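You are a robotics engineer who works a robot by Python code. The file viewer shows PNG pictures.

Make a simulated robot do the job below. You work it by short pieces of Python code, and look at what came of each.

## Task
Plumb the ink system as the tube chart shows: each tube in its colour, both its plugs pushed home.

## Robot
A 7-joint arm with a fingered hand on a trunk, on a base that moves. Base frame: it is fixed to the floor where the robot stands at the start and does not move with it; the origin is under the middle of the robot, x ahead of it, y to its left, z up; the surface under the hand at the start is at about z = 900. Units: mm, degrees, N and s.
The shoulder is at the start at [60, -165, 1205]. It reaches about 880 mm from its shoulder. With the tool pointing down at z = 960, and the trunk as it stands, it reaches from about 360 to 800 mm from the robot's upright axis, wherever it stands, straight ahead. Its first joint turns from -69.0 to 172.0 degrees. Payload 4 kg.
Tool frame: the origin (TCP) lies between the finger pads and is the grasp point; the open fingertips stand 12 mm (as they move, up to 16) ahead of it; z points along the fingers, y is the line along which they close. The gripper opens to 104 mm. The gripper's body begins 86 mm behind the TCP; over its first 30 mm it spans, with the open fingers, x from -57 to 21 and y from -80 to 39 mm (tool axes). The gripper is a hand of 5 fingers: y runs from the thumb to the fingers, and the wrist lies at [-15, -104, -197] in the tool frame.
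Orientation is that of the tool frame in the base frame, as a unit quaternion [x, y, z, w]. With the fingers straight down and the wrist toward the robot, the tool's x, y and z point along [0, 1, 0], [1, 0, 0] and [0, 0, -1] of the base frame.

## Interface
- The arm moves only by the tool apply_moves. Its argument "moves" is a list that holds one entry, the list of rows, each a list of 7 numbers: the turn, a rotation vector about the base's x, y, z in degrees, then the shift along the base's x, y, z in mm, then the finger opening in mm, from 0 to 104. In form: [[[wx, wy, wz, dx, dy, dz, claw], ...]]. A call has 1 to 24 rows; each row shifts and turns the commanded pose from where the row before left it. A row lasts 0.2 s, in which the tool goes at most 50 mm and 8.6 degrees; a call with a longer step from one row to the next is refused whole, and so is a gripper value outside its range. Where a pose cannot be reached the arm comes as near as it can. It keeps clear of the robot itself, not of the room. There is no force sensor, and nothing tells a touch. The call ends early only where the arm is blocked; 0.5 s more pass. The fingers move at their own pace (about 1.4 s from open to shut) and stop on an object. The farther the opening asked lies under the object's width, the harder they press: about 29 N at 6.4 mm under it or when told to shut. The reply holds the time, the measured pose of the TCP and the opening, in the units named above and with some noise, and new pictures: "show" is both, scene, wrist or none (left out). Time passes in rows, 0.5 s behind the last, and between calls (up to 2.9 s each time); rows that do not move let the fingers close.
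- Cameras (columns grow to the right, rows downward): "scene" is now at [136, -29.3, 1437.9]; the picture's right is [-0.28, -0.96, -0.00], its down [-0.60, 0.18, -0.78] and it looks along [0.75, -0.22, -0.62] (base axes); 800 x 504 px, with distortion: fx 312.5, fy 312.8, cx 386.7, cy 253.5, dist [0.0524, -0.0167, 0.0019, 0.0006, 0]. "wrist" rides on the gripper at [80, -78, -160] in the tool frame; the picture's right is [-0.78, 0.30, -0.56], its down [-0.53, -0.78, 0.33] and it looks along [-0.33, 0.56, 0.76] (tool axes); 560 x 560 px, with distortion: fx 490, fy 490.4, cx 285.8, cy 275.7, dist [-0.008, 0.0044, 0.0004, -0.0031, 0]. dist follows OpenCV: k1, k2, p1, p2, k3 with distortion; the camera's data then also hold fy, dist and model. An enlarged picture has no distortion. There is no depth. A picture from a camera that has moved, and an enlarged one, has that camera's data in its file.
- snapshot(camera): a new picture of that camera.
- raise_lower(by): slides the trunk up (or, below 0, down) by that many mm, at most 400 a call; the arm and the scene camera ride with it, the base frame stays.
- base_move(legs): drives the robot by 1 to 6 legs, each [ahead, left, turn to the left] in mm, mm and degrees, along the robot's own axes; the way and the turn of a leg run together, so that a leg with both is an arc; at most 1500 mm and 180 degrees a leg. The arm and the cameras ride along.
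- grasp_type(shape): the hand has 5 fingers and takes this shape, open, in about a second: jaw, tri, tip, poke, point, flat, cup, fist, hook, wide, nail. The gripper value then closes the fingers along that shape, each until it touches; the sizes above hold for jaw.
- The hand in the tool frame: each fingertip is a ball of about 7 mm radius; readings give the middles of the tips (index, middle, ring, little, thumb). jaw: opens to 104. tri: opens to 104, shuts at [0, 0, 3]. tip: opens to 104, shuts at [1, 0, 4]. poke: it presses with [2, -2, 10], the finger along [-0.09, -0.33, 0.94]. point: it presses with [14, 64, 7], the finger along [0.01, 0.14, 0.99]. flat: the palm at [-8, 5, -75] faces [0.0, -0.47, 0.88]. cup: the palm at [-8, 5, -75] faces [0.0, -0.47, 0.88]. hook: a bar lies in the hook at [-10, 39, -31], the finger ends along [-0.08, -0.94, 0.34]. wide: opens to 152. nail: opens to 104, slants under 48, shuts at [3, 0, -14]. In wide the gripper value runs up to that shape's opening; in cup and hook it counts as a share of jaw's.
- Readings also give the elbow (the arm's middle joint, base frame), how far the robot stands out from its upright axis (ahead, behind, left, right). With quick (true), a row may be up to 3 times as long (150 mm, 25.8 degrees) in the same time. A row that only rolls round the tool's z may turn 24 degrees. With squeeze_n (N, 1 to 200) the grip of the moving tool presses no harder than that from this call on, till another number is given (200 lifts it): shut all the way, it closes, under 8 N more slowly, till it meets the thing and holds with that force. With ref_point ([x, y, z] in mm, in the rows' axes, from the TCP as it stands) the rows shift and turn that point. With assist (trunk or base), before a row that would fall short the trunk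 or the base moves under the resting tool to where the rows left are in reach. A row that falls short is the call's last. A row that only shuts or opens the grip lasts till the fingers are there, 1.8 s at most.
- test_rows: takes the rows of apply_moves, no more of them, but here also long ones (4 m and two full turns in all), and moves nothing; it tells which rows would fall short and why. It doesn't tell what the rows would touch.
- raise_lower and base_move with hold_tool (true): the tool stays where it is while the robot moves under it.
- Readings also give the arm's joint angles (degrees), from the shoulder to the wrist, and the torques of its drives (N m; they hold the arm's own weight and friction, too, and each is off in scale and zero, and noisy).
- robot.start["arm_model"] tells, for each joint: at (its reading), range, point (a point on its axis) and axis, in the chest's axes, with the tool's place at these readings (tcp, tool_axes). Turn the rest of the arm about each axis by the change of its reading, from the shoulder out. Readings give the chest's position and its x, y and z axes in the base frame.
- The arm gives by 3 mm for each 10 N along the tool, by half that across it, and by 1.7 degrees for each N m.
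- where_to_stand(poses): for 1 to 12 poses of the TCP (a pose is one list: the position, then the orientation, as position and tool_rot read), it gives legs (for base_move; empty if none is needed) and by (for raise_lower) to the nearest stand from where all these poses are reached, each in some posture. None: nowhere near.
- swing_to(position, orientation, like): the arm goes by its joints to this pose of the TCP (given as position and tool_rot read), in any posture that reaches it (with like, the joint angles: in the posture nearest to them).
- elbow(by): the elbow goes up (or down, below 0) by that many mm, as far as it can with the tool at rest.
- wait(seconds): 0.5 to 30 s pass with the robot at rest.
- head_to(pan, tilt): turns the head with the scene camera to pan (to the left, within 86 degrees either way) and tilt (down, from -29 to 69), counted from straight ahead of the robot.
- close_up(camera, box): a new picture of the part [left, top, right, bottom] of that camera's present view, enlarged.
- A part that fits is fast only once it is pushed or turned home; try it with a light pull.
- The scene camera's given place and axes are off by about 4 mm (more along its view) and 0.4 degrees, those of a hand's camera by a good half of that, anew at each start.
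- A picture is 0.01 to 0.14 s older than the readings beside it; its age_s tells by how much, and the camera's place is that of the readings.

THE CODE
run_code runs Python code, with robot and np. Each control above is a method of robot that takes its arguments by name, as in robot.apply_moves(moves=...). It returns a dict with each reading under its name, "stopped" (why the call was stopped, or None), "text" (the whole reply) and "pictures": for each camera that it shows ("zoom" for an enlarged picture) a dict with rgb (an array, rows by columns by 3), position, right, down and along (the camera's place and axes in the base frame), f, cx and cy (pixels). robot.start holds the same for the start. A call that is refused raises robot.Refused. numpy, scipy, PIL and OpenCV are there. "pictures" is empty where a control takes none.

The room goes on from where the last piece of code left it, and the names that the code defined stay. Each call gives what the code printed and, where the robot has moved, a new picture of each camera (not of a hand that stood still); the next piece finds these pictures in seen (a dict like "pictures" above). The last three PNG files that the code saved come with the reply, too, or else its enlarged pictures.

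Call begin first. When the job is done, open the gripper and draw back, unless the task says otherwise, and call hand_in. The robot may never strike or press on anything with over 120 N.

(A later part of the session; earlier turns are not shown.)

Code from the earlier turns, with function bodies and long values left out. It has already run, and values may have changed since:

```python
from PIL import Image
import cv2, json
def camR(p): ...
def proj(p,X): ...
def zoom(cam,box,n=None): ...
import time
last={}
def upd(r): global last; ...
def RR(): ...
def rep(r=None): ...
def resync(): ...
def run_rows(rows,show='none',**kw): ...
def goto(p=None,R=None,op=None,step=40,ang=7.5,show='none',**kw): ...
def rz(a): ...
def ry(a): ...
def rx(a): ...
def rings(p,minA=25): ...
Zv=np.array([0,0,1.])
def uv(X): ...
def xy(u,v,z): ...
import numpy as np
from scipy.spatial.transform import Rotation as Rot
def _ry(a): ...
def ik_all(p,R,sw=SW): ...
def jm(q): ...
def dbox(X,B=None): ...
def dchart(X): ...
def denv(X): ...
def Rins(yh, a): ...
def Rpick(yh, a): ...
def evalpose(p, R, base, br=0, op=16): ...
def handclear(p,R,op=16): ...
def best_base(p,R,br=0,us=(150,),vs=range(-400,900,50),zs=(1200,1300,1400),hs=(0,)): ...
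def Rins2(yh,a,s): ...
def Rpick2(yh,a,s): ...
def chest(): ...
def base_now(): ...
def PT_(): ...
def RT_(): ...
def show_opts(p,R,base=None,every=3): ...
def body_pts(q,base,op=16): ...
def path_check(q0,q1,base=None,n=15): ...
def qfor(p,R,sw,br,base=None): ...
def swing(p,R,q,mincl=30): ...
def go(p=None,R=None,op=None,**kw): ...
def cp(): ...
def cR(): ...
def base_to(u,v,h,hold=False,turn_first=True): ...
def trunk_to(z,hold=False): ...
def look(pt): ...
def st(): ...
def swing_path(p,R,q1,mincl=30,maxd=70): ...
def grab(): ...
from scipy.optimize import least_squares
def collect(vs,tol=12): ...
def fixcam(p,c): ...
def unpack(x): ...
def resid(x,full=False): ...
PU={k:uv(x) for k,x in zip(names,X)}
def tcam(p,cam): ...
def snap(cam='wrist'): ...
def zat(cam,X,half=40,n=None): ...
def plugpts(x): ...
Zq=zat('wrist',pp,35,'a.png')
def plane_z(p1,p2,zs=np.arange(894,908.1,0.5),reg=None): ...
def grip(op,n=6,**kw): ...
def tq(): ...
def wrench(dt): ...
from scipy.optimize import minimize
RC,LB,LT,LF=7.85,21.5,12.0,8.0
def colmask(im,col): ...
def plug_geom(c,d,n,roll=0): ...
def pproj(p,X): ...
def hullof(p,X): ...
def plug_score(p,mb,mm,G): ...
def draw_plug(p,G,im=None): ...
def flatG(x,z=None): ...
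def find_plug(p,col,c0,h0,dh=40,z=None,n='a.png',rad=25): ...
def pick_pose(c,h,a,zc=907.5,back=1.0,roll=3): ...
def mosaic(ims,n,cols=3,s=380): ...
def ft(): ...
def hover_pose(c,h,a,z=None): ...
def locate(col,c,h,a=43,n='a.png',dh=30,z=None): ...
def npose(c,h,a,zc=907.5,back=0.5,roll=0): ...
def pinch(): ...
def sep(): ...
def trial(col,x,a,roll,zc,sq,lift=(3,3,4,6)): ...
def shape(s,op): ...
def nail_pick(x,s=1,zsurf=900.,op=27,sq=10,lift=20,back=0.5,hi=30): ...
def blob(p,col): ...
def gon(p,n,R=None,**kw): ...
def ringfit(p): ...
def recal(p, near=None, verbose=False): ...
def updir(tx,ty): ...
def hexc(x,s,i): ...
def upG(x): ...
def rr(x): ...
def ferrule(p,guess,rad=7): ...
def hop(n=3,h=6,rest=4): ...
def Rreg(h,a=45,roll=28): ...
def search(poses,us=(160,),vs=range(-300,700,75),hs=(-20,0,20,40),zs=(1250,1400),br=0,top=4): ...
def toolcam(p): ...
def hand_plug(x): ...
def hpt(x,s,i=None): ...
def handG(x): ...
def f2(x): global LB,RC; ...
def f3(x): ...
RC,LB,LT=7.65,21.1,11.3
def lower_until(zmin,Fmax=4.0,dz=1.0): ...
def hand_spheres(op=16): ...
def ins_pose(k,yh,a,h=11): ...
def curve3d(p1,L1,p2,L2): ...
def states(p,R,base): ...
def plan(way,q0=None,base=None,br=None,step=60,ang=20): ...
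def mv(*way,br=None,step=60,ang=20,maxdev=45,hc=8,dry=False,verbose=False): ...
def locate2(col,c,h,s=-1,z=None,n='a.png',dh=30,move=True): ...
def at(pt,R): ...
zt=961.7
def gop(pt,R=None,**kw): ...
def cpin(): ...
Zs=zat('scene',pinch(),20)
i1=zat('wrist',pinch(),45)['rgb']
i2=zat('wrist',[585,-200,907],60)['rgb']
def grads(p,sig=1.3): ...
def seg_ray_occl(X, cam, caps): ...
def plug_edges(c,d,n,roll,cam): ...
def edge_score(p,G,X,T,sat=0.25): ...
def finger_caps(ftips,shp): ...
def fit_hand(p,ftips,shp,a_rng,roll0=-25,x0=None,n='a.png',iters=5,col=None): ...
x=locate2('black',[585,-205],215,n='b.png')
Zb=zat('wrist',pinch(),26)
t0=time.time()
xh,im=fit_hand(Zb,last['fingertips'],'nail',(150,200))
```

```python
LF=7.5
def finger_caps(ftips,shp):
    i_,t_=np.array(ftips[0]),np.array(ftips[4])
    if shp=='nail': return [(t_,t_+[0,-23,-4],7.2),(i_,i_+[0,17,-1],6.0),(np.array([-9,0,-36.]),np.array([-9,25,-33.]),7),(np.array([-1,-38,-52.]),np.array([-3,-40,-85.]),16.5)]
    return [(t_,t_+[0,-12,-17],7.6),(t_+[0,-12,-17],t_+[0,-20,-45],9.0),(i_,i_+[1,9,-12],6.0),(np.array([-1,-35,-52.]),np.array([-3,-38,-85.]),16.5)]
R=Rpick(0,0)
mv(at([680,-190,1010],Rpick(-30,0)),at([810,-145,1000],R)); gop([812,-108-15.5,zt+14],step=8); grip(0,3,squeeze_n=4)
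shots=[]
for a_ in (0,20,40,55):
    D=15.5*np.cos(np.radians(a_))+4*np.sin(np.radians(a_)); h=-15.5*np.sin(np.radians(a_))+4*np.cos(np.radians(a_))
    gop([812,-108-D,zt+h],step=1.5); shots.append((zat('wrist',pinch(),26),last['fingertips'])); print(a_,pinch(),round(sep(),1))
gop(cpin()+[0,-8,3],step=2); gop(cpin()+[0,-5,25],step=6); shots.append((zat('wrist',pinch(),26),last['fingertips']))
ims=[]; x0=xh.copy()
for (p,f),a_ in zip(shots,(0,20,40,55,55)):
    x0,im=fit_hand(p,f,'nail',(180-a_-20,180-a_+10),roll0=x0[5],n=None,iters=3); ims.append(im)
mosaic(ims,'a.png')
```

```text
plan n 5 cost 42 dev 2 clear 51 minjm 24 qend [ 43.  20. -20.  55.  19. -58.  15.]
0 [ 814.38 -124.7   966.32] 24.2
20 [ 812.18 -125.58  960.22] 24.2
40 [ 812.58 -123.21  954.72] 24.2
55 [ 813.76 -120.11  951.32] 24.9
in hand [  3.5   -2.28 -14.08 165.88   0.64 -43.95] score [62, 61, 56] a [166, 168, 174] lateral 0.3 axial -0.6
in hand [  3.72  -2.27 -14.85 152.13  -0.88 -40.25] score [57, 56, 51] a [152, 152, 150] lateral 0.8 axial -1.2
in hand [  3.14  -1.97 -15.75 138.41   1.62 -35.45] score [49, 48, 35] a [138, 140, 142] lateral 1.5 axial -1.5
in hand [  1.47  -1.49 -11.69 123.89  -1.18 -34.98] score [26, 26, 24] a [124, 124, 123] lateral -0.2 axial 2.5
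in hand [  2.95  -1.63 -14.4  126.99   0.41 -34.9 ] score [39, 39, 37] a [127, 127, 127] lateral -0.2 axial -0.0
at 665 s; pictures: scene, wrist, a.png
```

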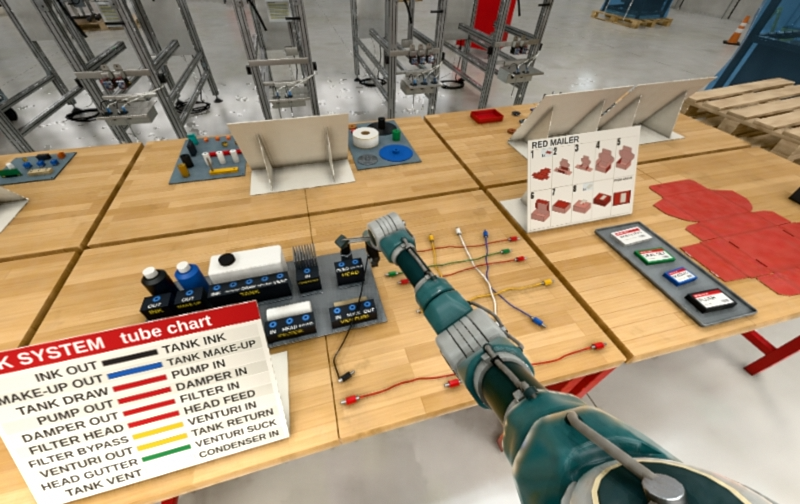

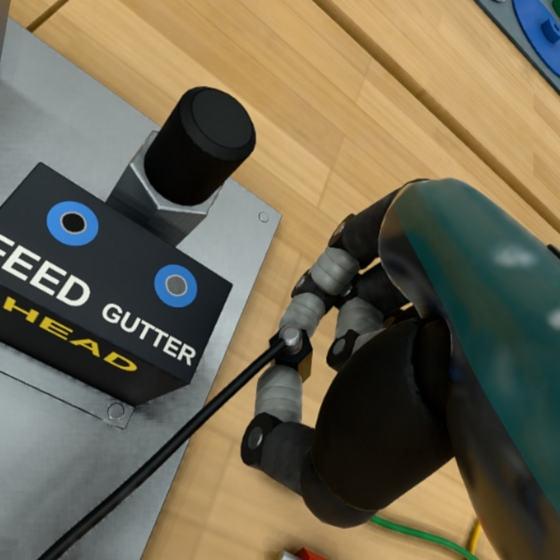

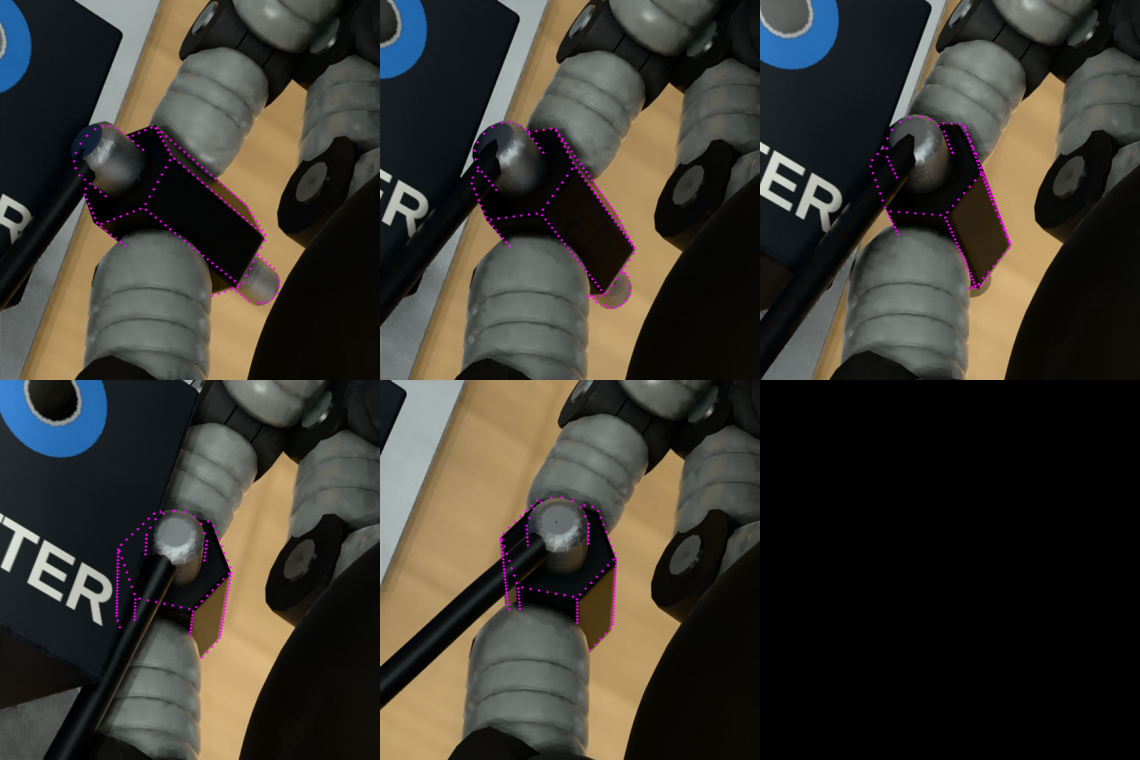

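```python
xh=x0.copy()
for k,yh,a in [('T_INK',-90,53),('T_INK',-90,68),('INK_OUT',-90,53),('INK_OUT',-90,68)]:
    p,R=ins_pose(k,yh,a,h=13); print(k,yh,a,handclear(p,R,12).round().astype(int).tolist())
    for br in (0,1):
        print(' br',br,end=' '); o=search([(p,R),(p+[0,0,80],R)],vs=range(200,1000,100),hs=(-20,10,40,60),zs=(1300,1410),br=br,top=1)
```

```text
T_INK -90 53 [6, 6, 23, 52, 6, 9, 28, 42, 11, 11, 22, 9, 11, 24, 52, 46, 58, 84, 44, 103, 120]
 br 0 8.9 (160, 200, 60, 1410)
     (120, (110, 135), [67, 62, -114, 84, 51, -88, -157])
     (110, (110, 125), [71, 71, -105, 95, 49, -99, -163])
 br 1 17.6 (160, 300, 40, 1410)
     (115, (95, 130), [70, 51, -115, 84, -137, 88, 17])
     (110, (85, 125), [78, 58, -113, 95, -135, 96, 13])
T_INK -90 68 [6, 7, 18, 43, 7, 10, 20, 33, 16, 19, 29, 14, 19, 32, 52, 66, 53, 73, 85, 93, 108]
 br 0 14.6 (160, 800, 40, 1410)
     (140, (115, 155), [-43, 83, -11, 56, 55, -35, 142])
     (80, (70, 180), [-44, 59, 46, 68, 29, -63, 109])
 br 1 23.1 (160, 500, 40, 1410)
     (115, (100, 130), [40, 78, -80, 88, -139, 76, -12])
     (100, (80, 115), [-5, 80, -20, 97, -141, 89, -23])
INK_OUT -90 53 [6, 7, 21, 49, 6, 8, 28, 44, 11, 11, 21, 10, 11, 25, 52, 50, 59, 89, 43, 120, 137]
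 br 0 11.3 (160, 900, 60, 1300)
     (-15, (-30, -10), [2, 33, 112, 79, -13, -58, 49])
     (-15, (-30, -5), [2, 38, 111, 85, -14, -70, 47])
 br 1 17.3 (160, 300, 40, 1410)
     (115, (90, 130), [73, 29, -118, 65, -125, 89, 16])
     (115, (95, 130), [84, 34, -120, 77, -121, 95, 15])
INK_OUT -90 68 [6, 7, 16, 40, 7, 9, 20, 35, 16, 18, 28, 15, 19, 31, 49, 65, 54, 81, 84, 110, 126]
 br 0 25.1 (160, 900, 60, 1300)
     (-15, (-30, 10), [2, 39, 109, 73, -25, -68, 47])
     (-15, (-30, 5), [2, 45, 108, 79, -25, -79, 44])
 br 1 24.1 (160, 600, 40, 1410)
     (115, (95, 130), [54, 74, -95, 88, -136, 79, -8])
     (100, (80, 115), [24, 79, -50, 98, -139, 92, -19])
at 665 s; pictures: none, as the robot has not moved
```

```python
gop([812,-108-15,zt-8],step=6); gop([812,-108-12.5,zt-12],step=1.5); gop([812,-108-10.3,zt-13],step=1); print(pinch())
gop(cpin()+[0,-8,3],step=2); gop(cpin()+[0,-5,25],step=6); p1=(zat('wrist',pinch(),26),last['fingertips'])
xh,im=fit_hand(*p1,'nail',(100,130),roll0=-33,n='a.png',iters=4); print(ft())
```

```text
[ 814.19 -119.76  949.22]
in hand [  2.84  -1.67 -13.9  125.82  -0.89 -34.11] score [41, 38, 35, 23] a [126, 126, 126, 127] lateral -0.4 axial 0.5
[[2.7, 10.7, -13.9], [2.9, -13.8, -15.1]]
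at 671 s; pictures: scene, wrist, a.png
```

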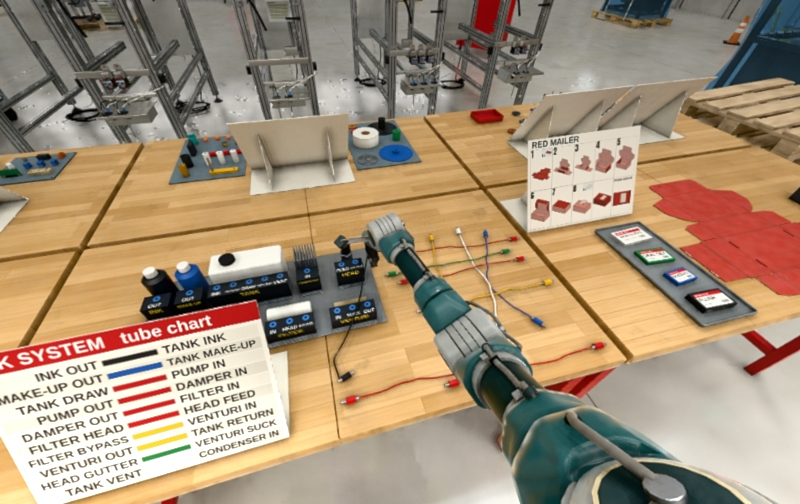

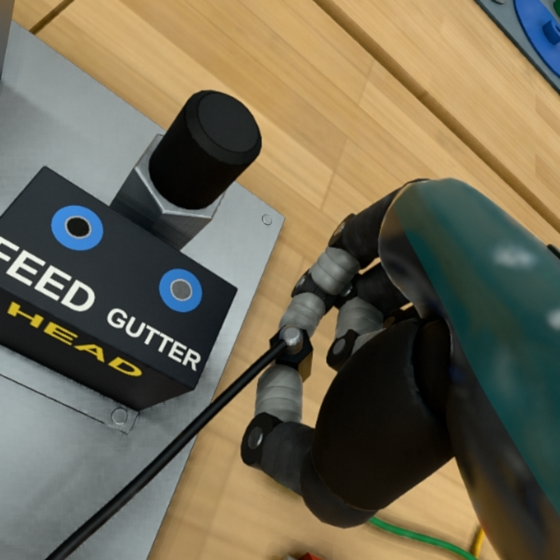

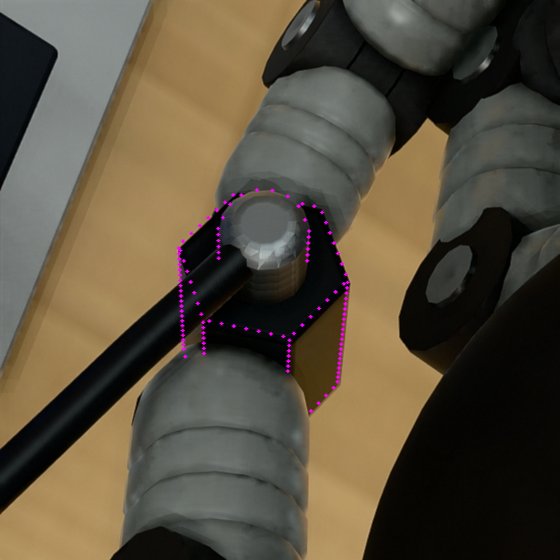

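```python
grip(0,3,squeeze_n=7)
mv(at([760,-120,1130],Rpick(10,0)),at([640,-80,1280],Rpick(30,0)),at([650,-90,1370],Rpick(40,0))); st(); print(sep())
for b in [(60,-6,9,1405),(150,50,20,1405),(150,150,40,1405)]:
  for pos in ([690,-60,1380],[720,60,1380]):
    W=[at(pos,Rpick(y,0)) for y in (40,90,135,180,225,270)]
    s=states(*W[0],b); q0=s[0][(s[1]+1e3*(s[0][:,5]>0)).argmin()]
    r=plan(W,q0=q0,base=b,br=1)
    if r: print(b,pos,round(r[1]),q0.round(),r[0][-1][2].round(),'maxjump',np.abs(np.diff([q0]+[x[2] for x in r[0]],axis=0)).max().round())
```

```text
plan n 9 cost 31 dev 4 clear 31 minjm 22 qend [ 75.  48. -41.  98.  76. -93.  10.]
t 681.7 p [ 652.51  -91.51 1356.8 ] cmd [ 653.4   -91.72 1355.7 ] op 7.2 J [ 75.  47. -40.  98.  76. -94.  10.] el [ 415. -353. 1354.] base [  61.   -6.    9. 1399.] 
24.3
(150, 150, 40, 1405) [690, -60, 1380] 10272 [ -46.   66.   95.  109.   91. -102.   -5.] [ 15. 133. -21. 111. -78. 102. -47.] maxjump 155.0
(150, 150, 40, 1405) [720, 60, 1380] 7719 [-28.  77.  68. 113.  86. -95.  11.] [-11. 134.   6. 103. -70. 104. -36.] maxjump 136.0
at 682 s; pictures: scene, wrist
```

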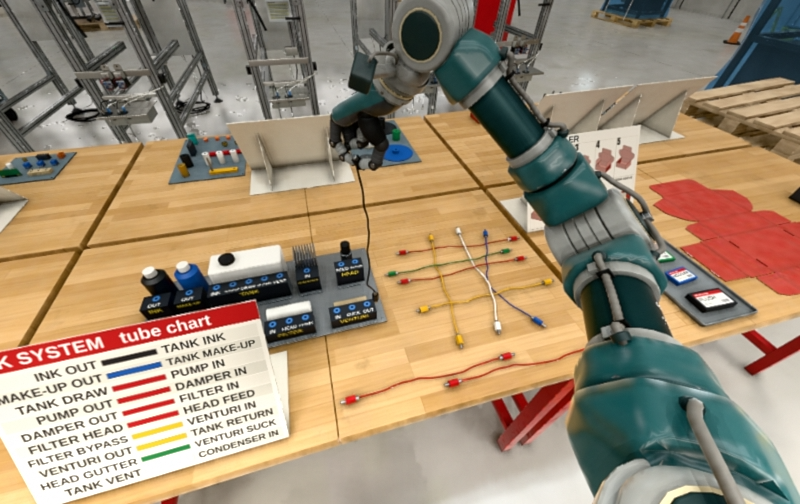

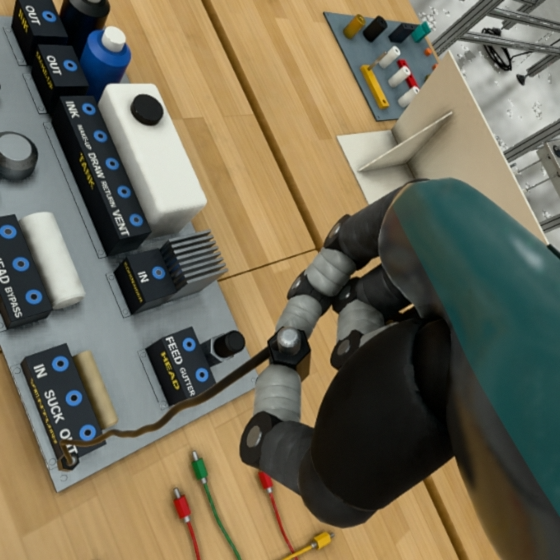

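```python
for k,yh,a in [('T_INK',-75,54),('INK_OUT',-75,54),('INK_OUT',-55,54),('T_INK',-75,68)]:
    p,R=ins_pose(k,yh,a,h=14); print(k,yh,a,handclear(p,R,12).round().astype(int).tolist())
    o=search([(p,R),(p+[0,0,80],R)],vs=range(300,1200,75),hs=(-30,0,25,50,75),zs=(1200,1300,1410),br=0,top=2)
```

```text
T_INK -75 54 [7, 4, 10, 44, 7, 11, 33, 52, 13, 12, 22, 10, 8, 19, 52, 49, 64, 81, 24, 113, 133]
4.2 (160, 525, 50, 1300)
     (175, (165, 180), [148, 60, 131, 109, 22, -45, -138])
     (180, (175, 180), [156, 46, 122, 116, 24, -37, -137])
3.1 (160, 450, 50, 1300)
     (160, None, [148, 62, 145, 113, 33, -56, -150])
     (170, (165, 180), [155, 46, 136, 119, 39, -46, -148])
INK_OUT -75 54 [7, 5, 9, 41, 7, 9, 32, 51, 13, 11, 21, 12, 9, 18, 51, 53, 63, 80, 23, 125, 141]
5.2 (160, 375, 75, 1300)
     (165, (155, 155), [146, 60, 143, 112, 54, -58, -143])
     (175, (165, 180), [152, 44, 134, 119, 62, -48, -145])
5.0 (160, 600, 50, 1300)
     (165, None, [145, 60, 143, 112, 32, -53, -146])
     (175, (165, 180), [152, 44, 134, 119, 36, -43, -143])
INK_OUT -55 54 [3, -4, -5, 29, 7, 9, 34, 54, 13, 9, 15, 9, 7, 7, 41, 45, 63, 74, 9, 131, 122]
4.2 (160, 600, 50, 1300)
     (175, (170, 180), [147, 59, 132, 113, 1, -47, -135])
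     (180, (175, 180), [155, 45, 123, 119, 0, -39, -130])
4.1 (160, 375, 75, 1300)
     (175, (165, 180), [147, 58, 132, 117, 26, -52, -134])
     (180, (175, 180), [156, 44, 123, 124, 28, -43, -134])
T_INK -75 68 [7, 4, 6, 39, 8, 11, 29, 43, 17, 19, 29, 15, 17, 27, 50, 64, 62, 86, 61, 98, 117]
12.1 (160, 300, 0, 1410)
     (115, (105, 130), [77, 1, -124, 56, 55, -73, 159])
     (90, (65, 135), [73, 10, -98, 68, 39, -91, 149])
11.7 (160, 450, 0, 1410)
     (120, (110, 130), [80, 21, -126, 70, 49, -66, 159])
     (100, (70, 130), [78, 30, -105, 80, 41, -81, 147])
at 682 s; pictures: none, as the robot has not moved
```

```python
def hold_frame(x):
    c,d,n=hand_plug(x); return c+d*(LB/2+LT),d
def ins_R(x,yh):
    # tool rotation that puts the plug straight down, tool y at heading yh
    tip,d=hold_frame(x); y=np.array([0,1.,0]); y-=d*(y@d); y/=np.linalg.norm(y); A_=np.c_[d,y,np.cross(d,y)]; yw=rz(yh)@[1,0,0]; B_=np.c_[-Zv,yw,np.cross(-Zv,yw)]; return B_@A_.T
def tip_at(x,pt,yh): R=ins_R(x,yh); return np.array(pt,float)-R@hold_frame(x)[0],R
mv(at([560,-20,1340],Rpick(20,0))); upd(robot.wait(seconds=1)); gop([555,-20,1275],step=8)
mv(at([580,-70,1180],Rpick(10,0)),at([640,-130,1050],Rpick(0,15)),tip_at(xh,PU['V_OUT']+[0,-25,25],0)); st()
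base_to(100,120,9,hold=True); S=look(PU['V_OUT']); st()
p1=(zat('wrist',pinch(),26),last['fingertips']); xh,im=fit_hand(*p1,'nail',(115,135),roll0=-33,n=None,iters=4)
Zs=zat('scene',pinch(),20); 
Image.fromarray(np.hstack([im,cv2.resize(Zs['rgb'][53:453,200:600],(560,560),interpolation=cv2.INTER_CUBIC)])).save('a.png')
```

```text
plan n 2 cost 30 dev 3 clear 212 minjm 22 qend [ 88.  50. -64. 122.  70. -92.  56.]
plan n 7 cost 52 dev 4 clear 42 minjm 18 qend [ 29.  50. -48.  82.  68. -26.  36.]
t 697.9 p [ 684.84 -113.91  971.  ] cmd [ 684.4  -112.49  971.81] op 7.6 J [ 29.  50. -48.  82.  68. -26.  36.] el [ 304. -385. 1209.] base [  60.   -5.    9. 1405.] 
t 702.5 p [ 683.48 -109.64  970.8 ] cmd [ 684.38 -110.64  970.8 ] op 7.6 J [ 16.  63. -38.  82. 103. -24.   2.] el [ 289. -308. 1249.] base [  98.  121.    9. 1405.] 
in hand [  2.99  -1.8  -13.57 125.71   0.98 -32.75] score [48, 47, 47, 47] a [126, 126, 126, 126] lateral -0.7 axial 0.4
at 703 s; pictures: scene, wrist, a.png
```

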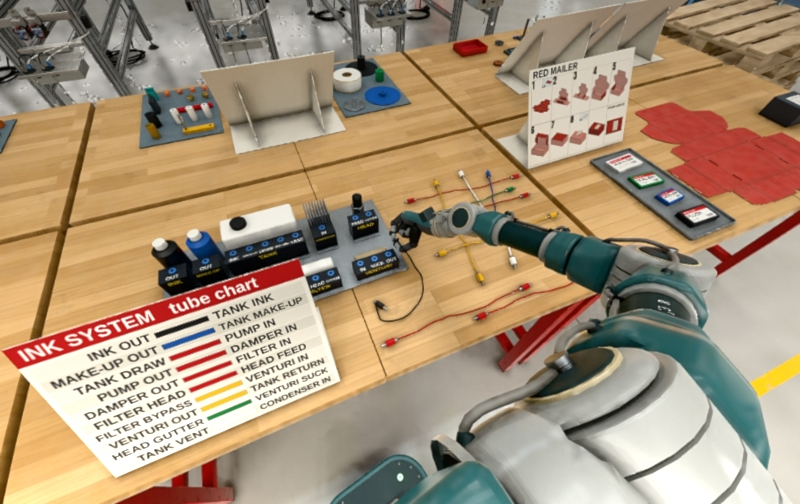

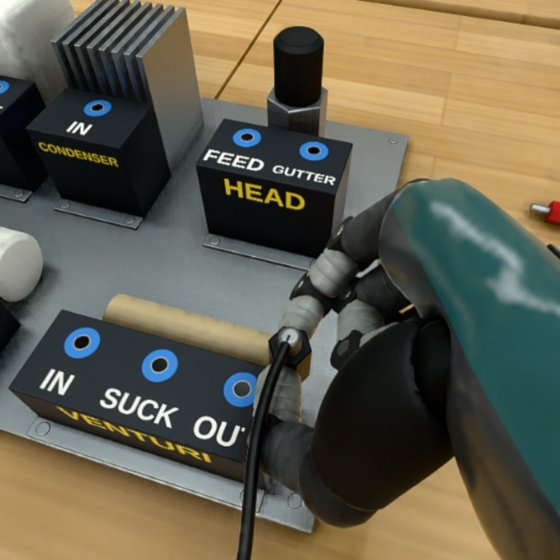

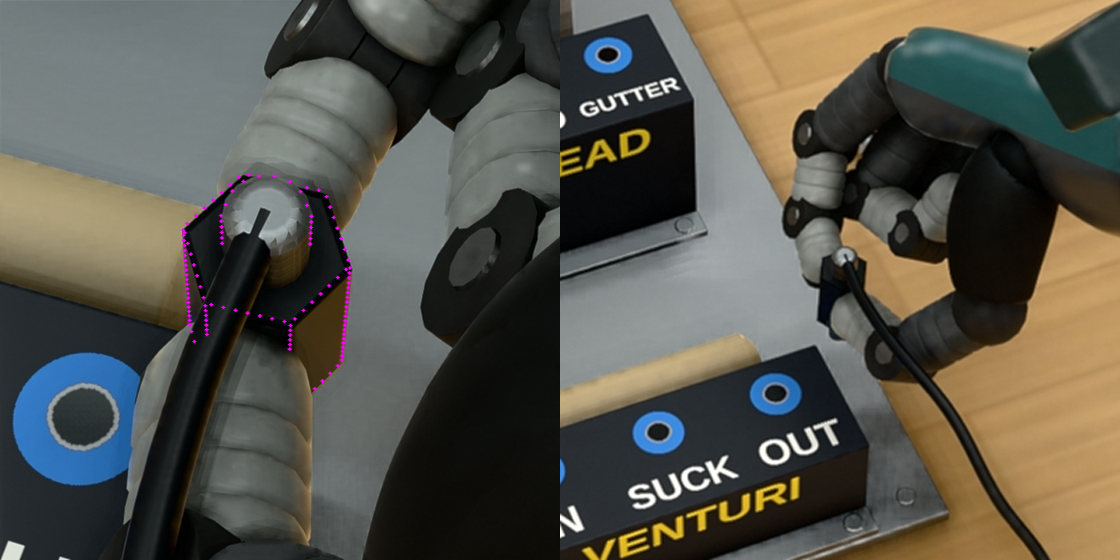

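```python
def rings_sub(p):
    out={}; im=p['rgb'].astype(np.float32); bl=np.clip((im[...,2]-im[...,0]-15)/70,0,1)
    for x,y,a_,b_ in rings(p):
        pr={k:proj(p,PU[k]) for k in PU if (PU[k]-p['position'])@p['along']>40}
        k=min(pr,key=lambda k:np.linalg.norm(pr[k]-[x,y])); dep=(PU[k]-p['position'])@p['along']
        an=np.linspace(0,2*np.pi,24,endpoint=False); E=proj(p,PU[k]+8*np.c_[np.cos(an),np.sin(an),0*an]); (ex,ey),(ea,eb),_=cv2.fitEllipse(E.astype(np.float32))
        if np.linalg.norm(pr[k]-[x,y])*dep/p['f']<7 and abs(a_-max(ea,eb))<2+0.04*a_ and abs(b_-min(ea,eb))<2+0.04*a_: out[k]=np.array([x,y])-(np.array([ex,ey])-pr[k])
    return out
def campose(p,extra=(),verbose=False):
    O=[(p,k,px) for k,px in rings_sub(p).items()]
    for z in extra: O+=[(z,k,px) for k,px in rings_sub(z).items()]
    pv=p['position']+p['along']*190
    def mod(q,x):
        Rr=Rot.from_rotvec(x[3:],degrees=True).as_matrix(); q=dict(q); q['position']=pv+Rr@(q['position']-pv)+x[:3]
        for k in ('right','down','along'): q[k]=Rr@q[k]
        return q
    def f(x):
        r=[(proj(mod(q,x),PU[k])-px)*((PU[k]-q['position'])@q['along'])/q['f']/0.25 for q,k,px in O]
        return np.r_[np.ravel(r),x[:3]/1.2,x[3:]/0.15]
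    s=least_squares(f,np.zeros(6),loss='soft_l1')
    if verbose: print('  campose',[k for _,k,_ in O],s.x,'rms %.2f'%(np.sqrt(np.mean(s.fun[:2*len(O)]**2))*0.25 if O else 9))
    return mod(p,s.x),len(O)
def tool_from_cam(p):
    Tc=toolcam(p); R=camR(p).T@camR(Tc); return p['position']-R@Tc['position'],R
def where_tip(x,verbose=False):
    w=snap(); q,n=campose(w,verbose=verbose); t,R=tool_from_cam(q); tip,d=hold_frame(x); return t+R@tip,R@d,n
def servo(x,tgt,tol=0.35,it=6,verbose=True):
    for i in range(it):
        tip,d,n=where_tip(x,verbose and i==0); e=np.array(tgt)-tip
        if verbose: print('  err',e,'tilt',np.degrees(d[:2]),n)
        if np.linalg.norm(e[:2])<tol and abs(e[2])<1.0: break
        go(cp()+e*0.9,step=5); 
    return e
k='V_OUT'
go(*tip_at(xh,PU[k]+[0,0,12],0),step=8); go(*tip_at(xh,PU[k]+[0,0,5],0),step=4); e=servo(xh,PU[k]+[0,0,3.5])
Zs=zat('scene',PU[k]+[0,0,10],20); Zw=zat('wrist',pinch(),35)
Image.fromarray(np.hstack([Zw['rgb'],cv2.resize(Zs['rgb'][133:373,280:520],(560,560),interpolation=cv2.INTER_CUBIC)])).save('a.png')
```

```text
campose ['V_SUCK', 'V_IN', 'H_GUT', 'H_FEED', 'C_IN'] [ 0.26 -0.84  0.16 -0.04  0.08 -0.11] rms 0.09
  err [ 2.37 -0.62 -1.92] tilt [-0.36  0.21] 5
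  err [ 0.1  -0.01 -0.93] tilt [-0.24  0.11] 5
at 705 s; pictures: scene, wrist, a.png
```

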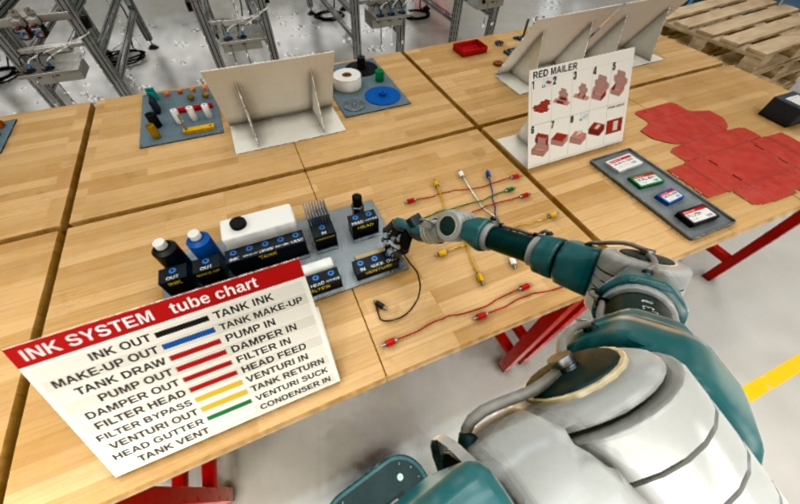

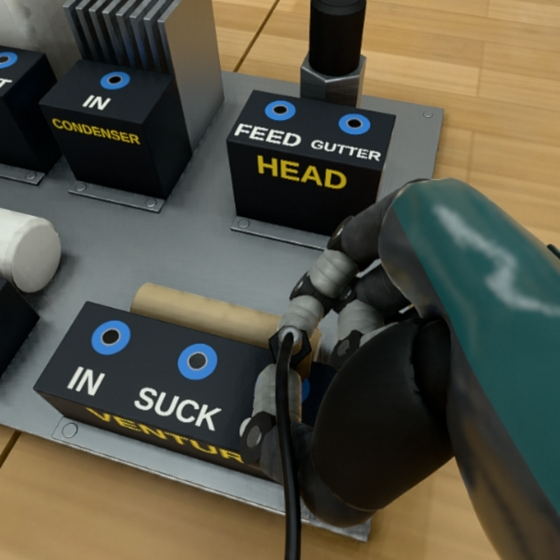

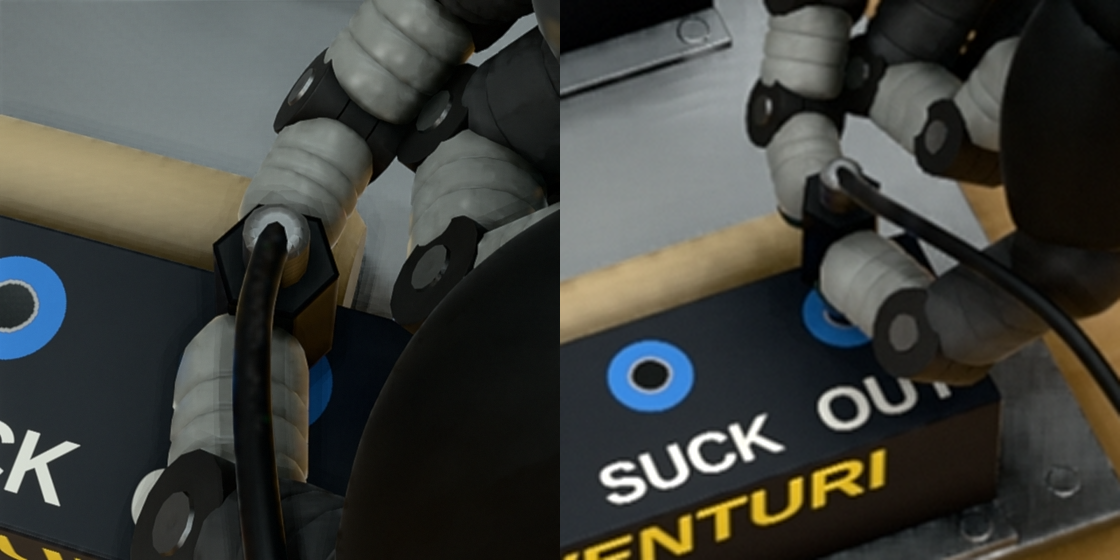

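```python
def hz(): return tcam(zoom('wrist',[240,305,340,405]),'wrist')
def shift_of(ref,cur,x):
    Tc=toolcam(ref); c,d,n=hand_plug(x); G=handG(x); m=np.zeros(ref['rgb'].shape[:2],np.uint8)
    for g in (G[0],G[2]): cv2.fillConvexPoly(m,hullof(Tc,g),1,8,4)
    u=pproj(Tc,(c-d*12)[None])[0].astype(int); r_=75; T=ref['rgb'][u[1]-r_:u[1]+r_,u[0]-r_:u[0]+r_]; M=m[u[1]-r_:u[1]+r_,u[0]-r_:u[0]+r_]
    f=lambda im:np.sqrt(im.astype(np.float32).mean(2)); s=cv2.matchTemplate(f(cur['rgb']),f(T),cv2.TM_SQDIFF,mask=M.astype(np.float32)); iy,ix=np.unravel_index(s.argmin(),s.shape)
    return (np.array([ix,iy])+r_-u)/(Tc['f']/170)
ref=hz(); t0=tq(); ims=[]
for i in range(8):
    go(cp()+[0,0,-1.5]); cur=hz(); tip,d,n=where_tip(xh); sh=shift_of(ref,cur,xh); print(i,tip-PU[k],'shift',sh,'F',wrench(tq()-t0).round(1),round(sep(),1)); ims.append(cur['rgb'])
    if np.linalg.norm(sh)>1.0: break
mosaic([ref['rgb']]+ims[-2:],'a.png')
```

```text
0 [-0.2   0.11  3.77] shift [-0.19 -0.25] F [ 1.  -0.7  1.6] 23.5
1 [ 0.26 -0.16  2.73] shift [-0.37 -0.87] F [0.4 0.1 3. ] 23.0
2 [ 0.84 -0.03  0.42] shift [-1.74 -0.31] F [-1.6  0.   3. ] 22.0
at 708 s; pictures: scene, wrist, a.png
```

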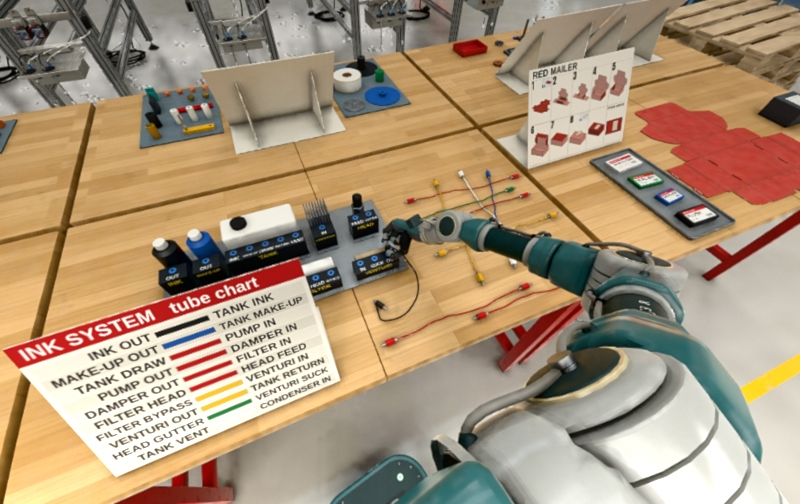

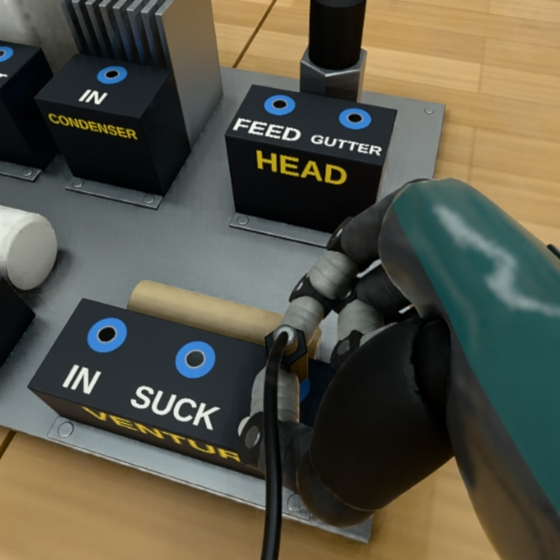

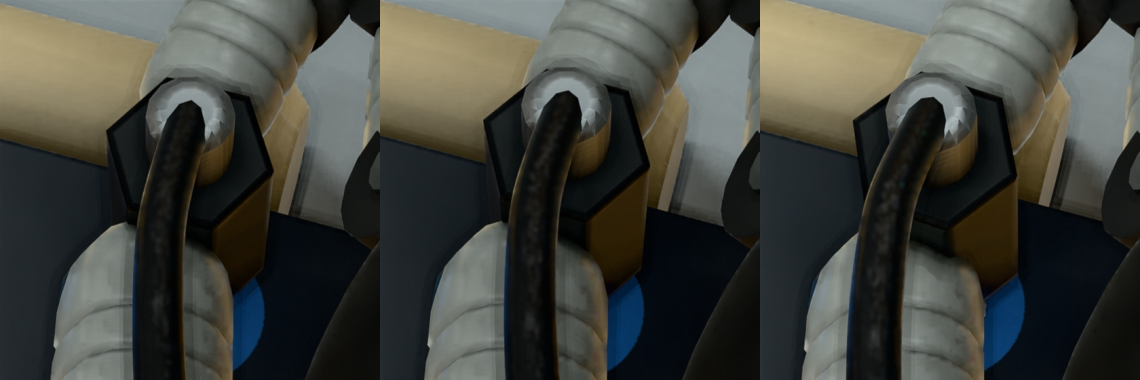

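```python
go(cp()+[0,0,12],step=4)
def fit_dims(p,x0,z=900.3):
    global RC,LB,LT,LF
    G=grads(p,1.2); keep=(RC,LB,LT,LF)
    def F(y):
        global RC,LB,LT,LF
        RC,LB,LT,LF=y[3:7]; d=rz(y[2])@[1,0,0]; c=np.array([y[0],y[1],z+RC*0.866]); X,T,pt=plug_edges(c,d,np.cross(Zv,d),0,p['position']); return -edge_score(p,G,X,T,0.4)
    best=None
    for t in range(4):
        y=np.r_[x0,7.8,21.4,12,7.8]+np.random.randn(7)*[.3,.3,1,.1,.2,.3,.3]
        s=minimize(F,y,method='Nelder-Mead',options=dict(initial_simplex=np.r_[[y],y+np.diag([.5,.5,1.5,.2,.4,.5,.5])],maxfev=700))
        if best is None or s.fun<best.fun: best=s
    F(best.x); y=best.x; d=rz(y[2])@[1,0,0]; X,T,pt=plug_edges(np.array([y[0],y[1],z+RC*0.866]),d,np.cross(Zv,d),0,p['position']); im=p['rgb'].copy()
    for u in pproj(p,X): cv2.circle(im,(int(u[0]*16),int(u[1]*16)),16,(255,0,255),-1,cv2.LINE_AA,4)
    RC,LB,LT,LF=keep; print(best.x,best.fun); return im
i1=fit_dims(Zp:=Zq,[714.3,-203.0,90]); i2=fit_dims(b if isinstance(b,dict) else Zq,[714.3,-203,90])
Image.fromarray(np.hstack([i1,i2])).save('a.png')
```

```text
[ 713.11 -202.6    89.78    7.53   21.55   12.78    7.86] -78.49942829458952
[ 713.1  -202.58   89.73    7.53   21.5    13.57    7.91] -78.2487592267671
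at 709 s; pictures: scene, wrist, a.png
```

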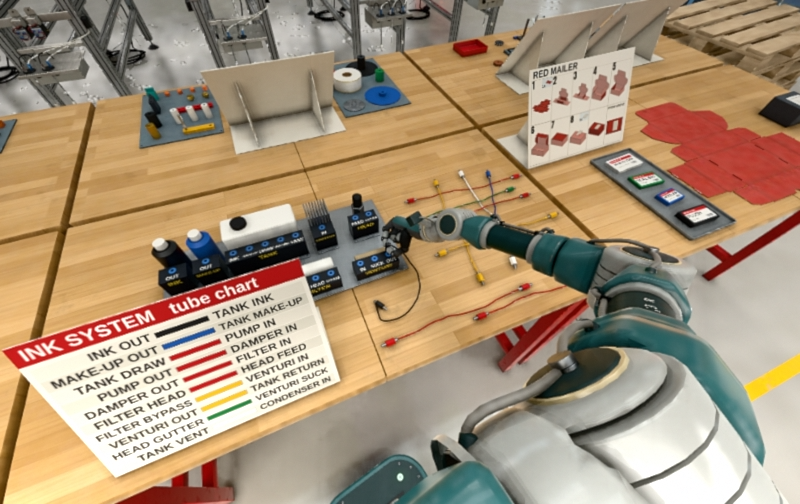

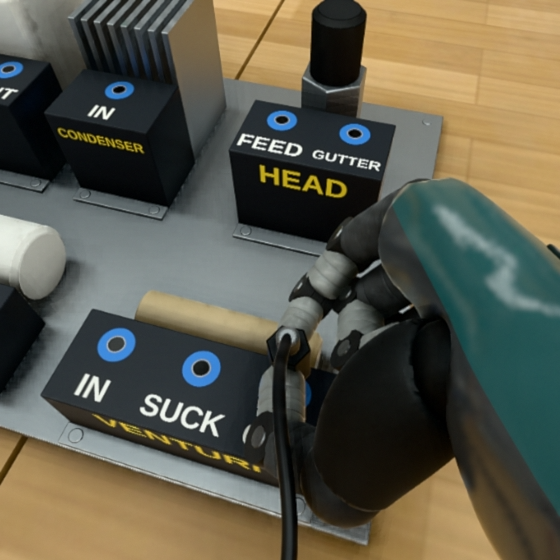

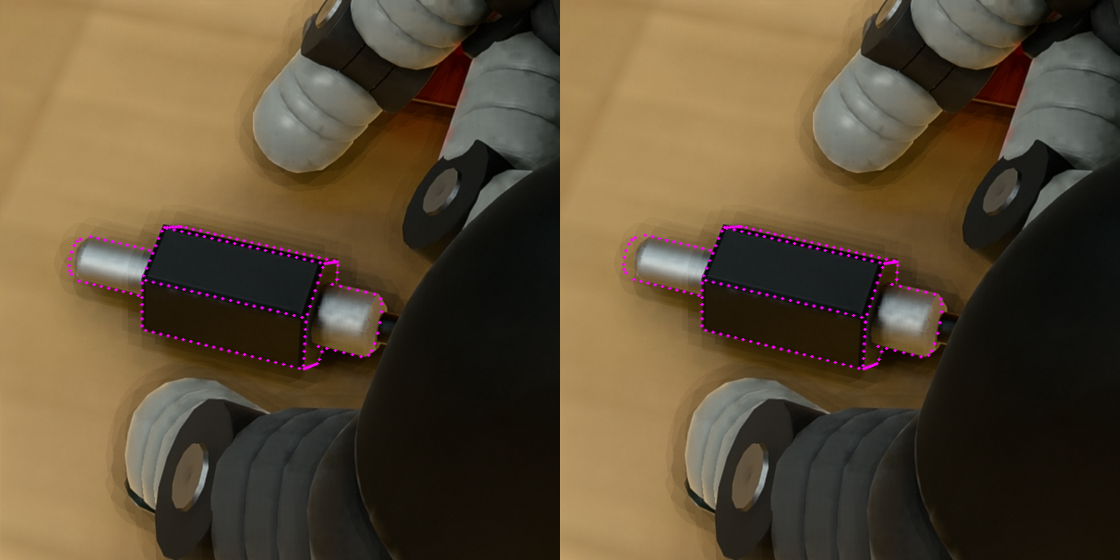

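```python
RC,LB,LT,LF=7.7,21.5,12.0,8.0
import inspect
YB=[1.8]
def fit_hand(p,ftips,shp,a_rng,roll0=-30,x0=None,n='a.png',iters=4,sy=0.7):
    Tc=toolcam(p); caps=finger_caps(ftips,shp); mid=(np.array(ftips[0])+np.array(ftips[4]))/2+[0,YB[0],0]; rng=np.random.default_rng(0)
    def F(x,G,sat):
        c,d,n_=hand_plug(x); X,T,pt=plug_edges(c,d,n_,x[5],Tc['position']); k=~seg_ray_occl(X,Tc['position'],caps)
        return -edge_score(Tc,G,X[k],T[k],sat)+((x[1]-mid[1])/sy)**2+(x[4]/4)**2
    G1,G2=grads(p,3.5),grads(p,1.3); sd=np.array([2.5,0.3,2.5,0,2.5,10.])
    C=np.array([np.r_[mid,rng.uniform(*a_rng),0,roll0]+sd*rng.standard_normal(6) for _ in range(600)]) if x0 is None else np.array(x0)+np.array([1,.2,1,4,1.5,4])*rng.standard_normal((200,6))
    C=sorted(C,key=lambda x:F(x,G1,0.12))[:iters]; res=[]; vw=(mid-Tc['position'])/np.linalg.norm(mid-Tc['position'])
    for x in C:
        s=minimize(F,x,args=(G1,0.12),method='Nelder-Mead',options=dict(initial_simplex=np.r_[[x],x+np.diag([1,.3,1,5,2,6])],maxfev=200))
        Sx=np.diag([.4,.2,.4,2,1,3.]); Sx[1,:3]=vw*1.5
        s=minimize(F,s.x,args=(G2,0.25),method='Nelder-Mead',options=dict(initial_simplex=np.r_[[s.x],s.x+Sx],maxfev=350)); res.append(s)
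    res.sort(key=lambda s:s.fun); x=res[0].x; c,d,n_=hand_plug(x); lat=(c-mid)@np.cross(d,[0,1,0]); 
    print('in hand',x,'score',[round(-s.fun) for s in res],'a',[round(s.x[3]) for s in res],'tip',hold_frame(x)[0],'lat %.1f ax %.1f'%(lat,(c-mid)@d))
    im=p['rgb'].copy(); X,T,pt=plug_edges(c,d,n_,x[5],Tc['position']); k=~seg_ray_occl(X,Tc['position'],caps)
    for u in pproj(Tc,X[k]): cv2.circle(im,(int(u[0]*16),int(u[1]*16)),20,(255,0,255),-1,cv2.LINE_AA,4)
    if n: Image.fromarray(im).save(n)
    return x,im
p1=(hz(),last['fingertips']); xh,im=fit_hand(*p1,'nail',(115,140),n=None)
w=snap(); q,n=campose(w,verbose=True); t,R=tool_from_cam(q); Zs=recal(zat('scene',PU['V_OUT']+[0,0,20],20),PU['V_OUT'],True)
G=[g@R.T+t for g in handG(xh)]; c,d,_=hand_plug(xh); fe=t+R@(c-d*(LB/2+LF)); print(fe,pproj(Zs,fe[None]))
big=cv2.resize(Zs['rgb'][193:313,340:460],(560,560),interpolation=cv2.INTER_CUBIC); Zbig=dict(Zs,f=Zs['f']*560/120,cx=(Zs['cx']-340+.5)*560/120-.5,cy=(Zs['cy']-193+.5)*560/120-.5,rgb=big)
Image.fromarray(np.hstack([im,draw_plug(Zbig,G)])).save('a.png')
```

```text
in hand [  1.82  -0.18 -11.4  127.98   3.57 -32.34] score [41, 37, 35, 32] a [128, 127, 127, 128] tip [-12.15   1.24   6.5 ] lat -0.9 ax 3.0
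  campose ['V_SUCK', 'V_IN', 'H_GUT', 'H_FEED', 'C_IN'] [-0.03  0.7  -1.26 -0.02  0.15 -0.07] rms 0.09
recal 5 [-0.76 -0.1 ] [0.15 0.06]
[683.68 -91.58 986.55] [[398.   211.76]]
at 709 s; pictures: a.png
```

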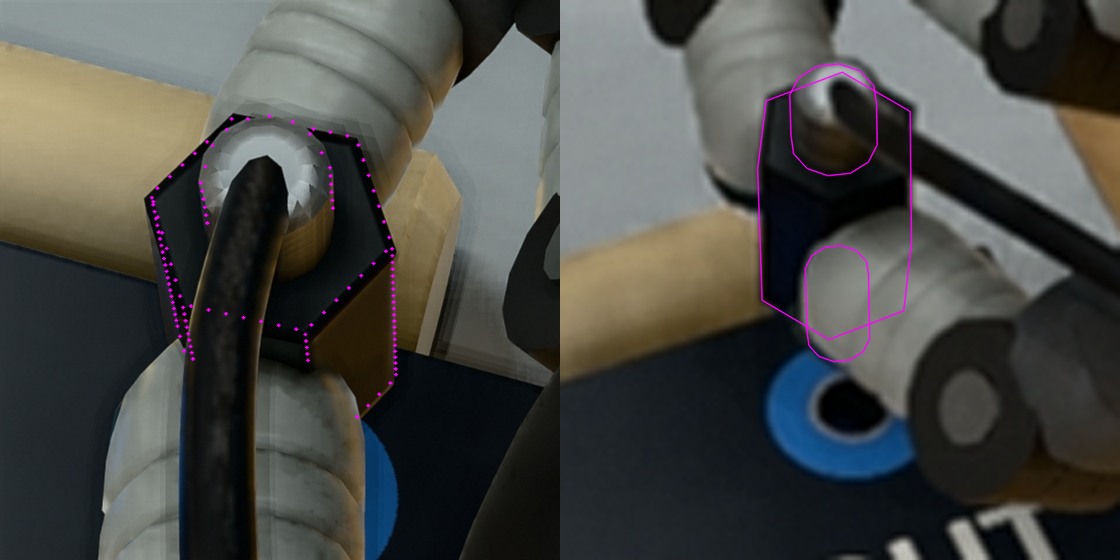

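```python
def big(Z,X,half=60,s=560):
    u,v=pproj(Z,np.array(X,float)[None])[0].astype(int); u=int(np.clip(u,half,Z['rgb'].shape[1]-half)); v=int(np.clip(v,half,Z['rgb'].shape[0]-half)); k=s/(2*half)
    return dict(Z,f=Z['f']*k,cx=(Z['cx']-(u-half)+.5)*k-.5,cy=(Z['cy']-(v-half)+.5)*k-.5,rgb=cv2.resize(Z['rgb'][v-half:v+half,u-half:u+half],(s,s),interpolation=cv2.INTER_CUBIC))
R0_=cR(); gop(PU['V_OUT']+[15,-10,75],step=10); gop(PU['V_OUT']+[15,-10,75],rx(42)@R0_)
w=snap(); q,n=campose(w,verbose=True); t,R=tool_from_cam(q); Zs=recal(zat('scene',pinch()-[0,-20,30],20),None,True); p1=(hz(),last['fingertips'])
xh,im=fit_hand(*p1,'nail',(115,140),n=None)
G=[g@R.T+t for g in handG(xh)]; Zbig=big(Zs,t+R@xh[:3])
Image.fromarray(np.hstack([im,draw_plug(Zbig,G)])).save('a.png')
```

```text
campose ['F_BYP', 'F_HEAD', 'F_IN', 'D_OUT', 'D_IN', 'T_INK', 'T_VENT', 'C_IN'] [ 0.37 -0.93 -0.5   0.05  0.15  0.17] rms 0.08
recal 7 [-0.8  -0.18] [0.24 0.07]
in hand [  1.14   0.2   -9.41 127.2    1.7  -31.41] score [38, 25, 17, 14] a [127, 128, 130, 128] tip [-12.61   0.88   8.71] lat -1.2 ax 5.5
at 712 s; pictures: scene, wrist, a.png
```

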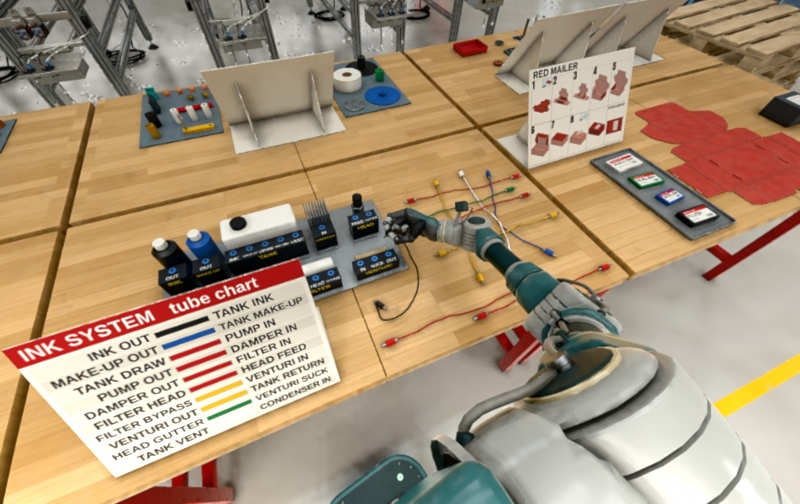

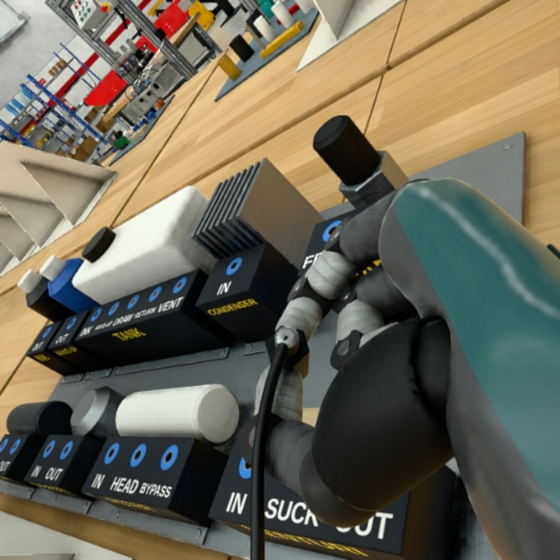

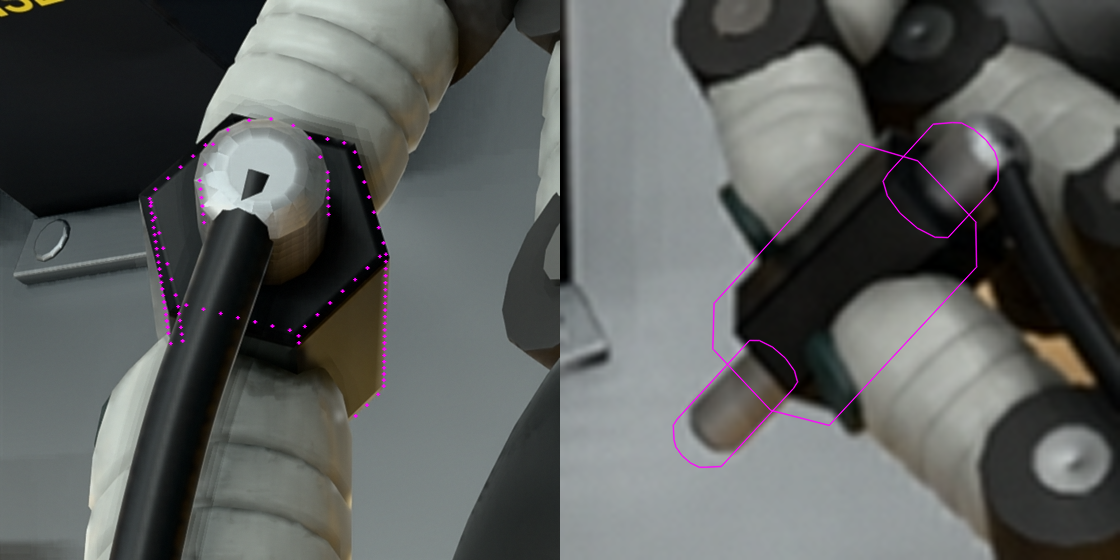

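```python
def scene_in_tool(Z,t,R):
    q=dict(Z); q['position']=R.T@(Z['position']-t)
    for k in ('right','down','along'): q[k]=R.T@Z[k]
    return q
def fit_joint(views,x0,ftips,shp,sy=3.0,iters=5,sd=(1,.5,1.5,3,1.5,3)):
    caps=finger_caps(ftips,shp); mid=(np.array(ftips[0])+np.array(ftips[4]))/2+[0,YB[0],0]; rng=np.random.default_rng(0)
    Gs=[[grads(v,s) for s in sg] for v,sg in views]
    def F(x,l):
        c,d,n_=hand_plug(x); tot=0
        for (v,_),G in zip(views,Gs):
            X,T,pt=plug_edges(c,d,n_,x[5],v['position']); k=~seg_ray_occl(X,v['position'],caps); tot+=edge_score(v,G[l],X[k],T[k],(0.12,0.22)[l])
        return -tot+((x[1]-mid[1])/sy)**2+(x[4]/5)**2
    C=sorted(np.array(x0)+np.array(sd)*rng.standard_normal((250,6)),key=lambda x:F(x,0))[:iters]; res=[]
    for x in C:
        s=minimize(F,x,args=(0,),method='Nelder-Mead',options=dict(initial_simplex=np.r_[[x],x+np.diag([1,.5,1,3,2,4])],maxfev=200))
        res.append(minimize(F,s.x,args=(1,),method='Nelder-Mead',options=dict(initial_simplex=np.r_[[s.x],s.x+np.diag([.4,.3,.5,2,1,3])],maxfev=300)))
    res.sort(key=lambda s:s.fun); x=res[0].x; print('joint',x,[round(-s.fun) for s in res],'tip',hold_frame(x)[0],'c-mid',x[:3]-mid+[0,YB[0],0]); ims=[]
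    for v,_ in views:
        c,d,n_=hand_plug(x); im=v['rgb'].copy(); X,T,pt=plug_edges(c,d,n_,x[5],v['position']); k=~seg_ray_occl(X,v['position'],caps)
        for u in pproj(v,X[k]): cv2.circle(im,(int(u[0]*16),int(u[1]*16)),20,(255,0,255),-1,cv2.LINE_AA,4)
        ims.append(im)
    return x,np.hstack(ims)
Vs=scene_in_tool(Zbig,t,R); Tc=toolcam(p1[0])
xj,im=fit_joint([(Tc,(3.5,2.0)),(Vs,(5,2.5))],[2.9,-1.2,-12.7,127,1,-32],p1[1],'nail'); Image.fromarray(im).save('a.png'); print(ft())
```

```text
joint [  2.74  -1.13 -11.69 125.24   2.72 -27.5 ] [87, 87, 87, 87, 85] tip [-10.37  -0.05   6.87] c-mid [-0.76  0.72  2.86]
[[4.1, 9.2, -13.9], [2.9, -12.9, -15.2]]
at 712 s; pictures: a.png
```

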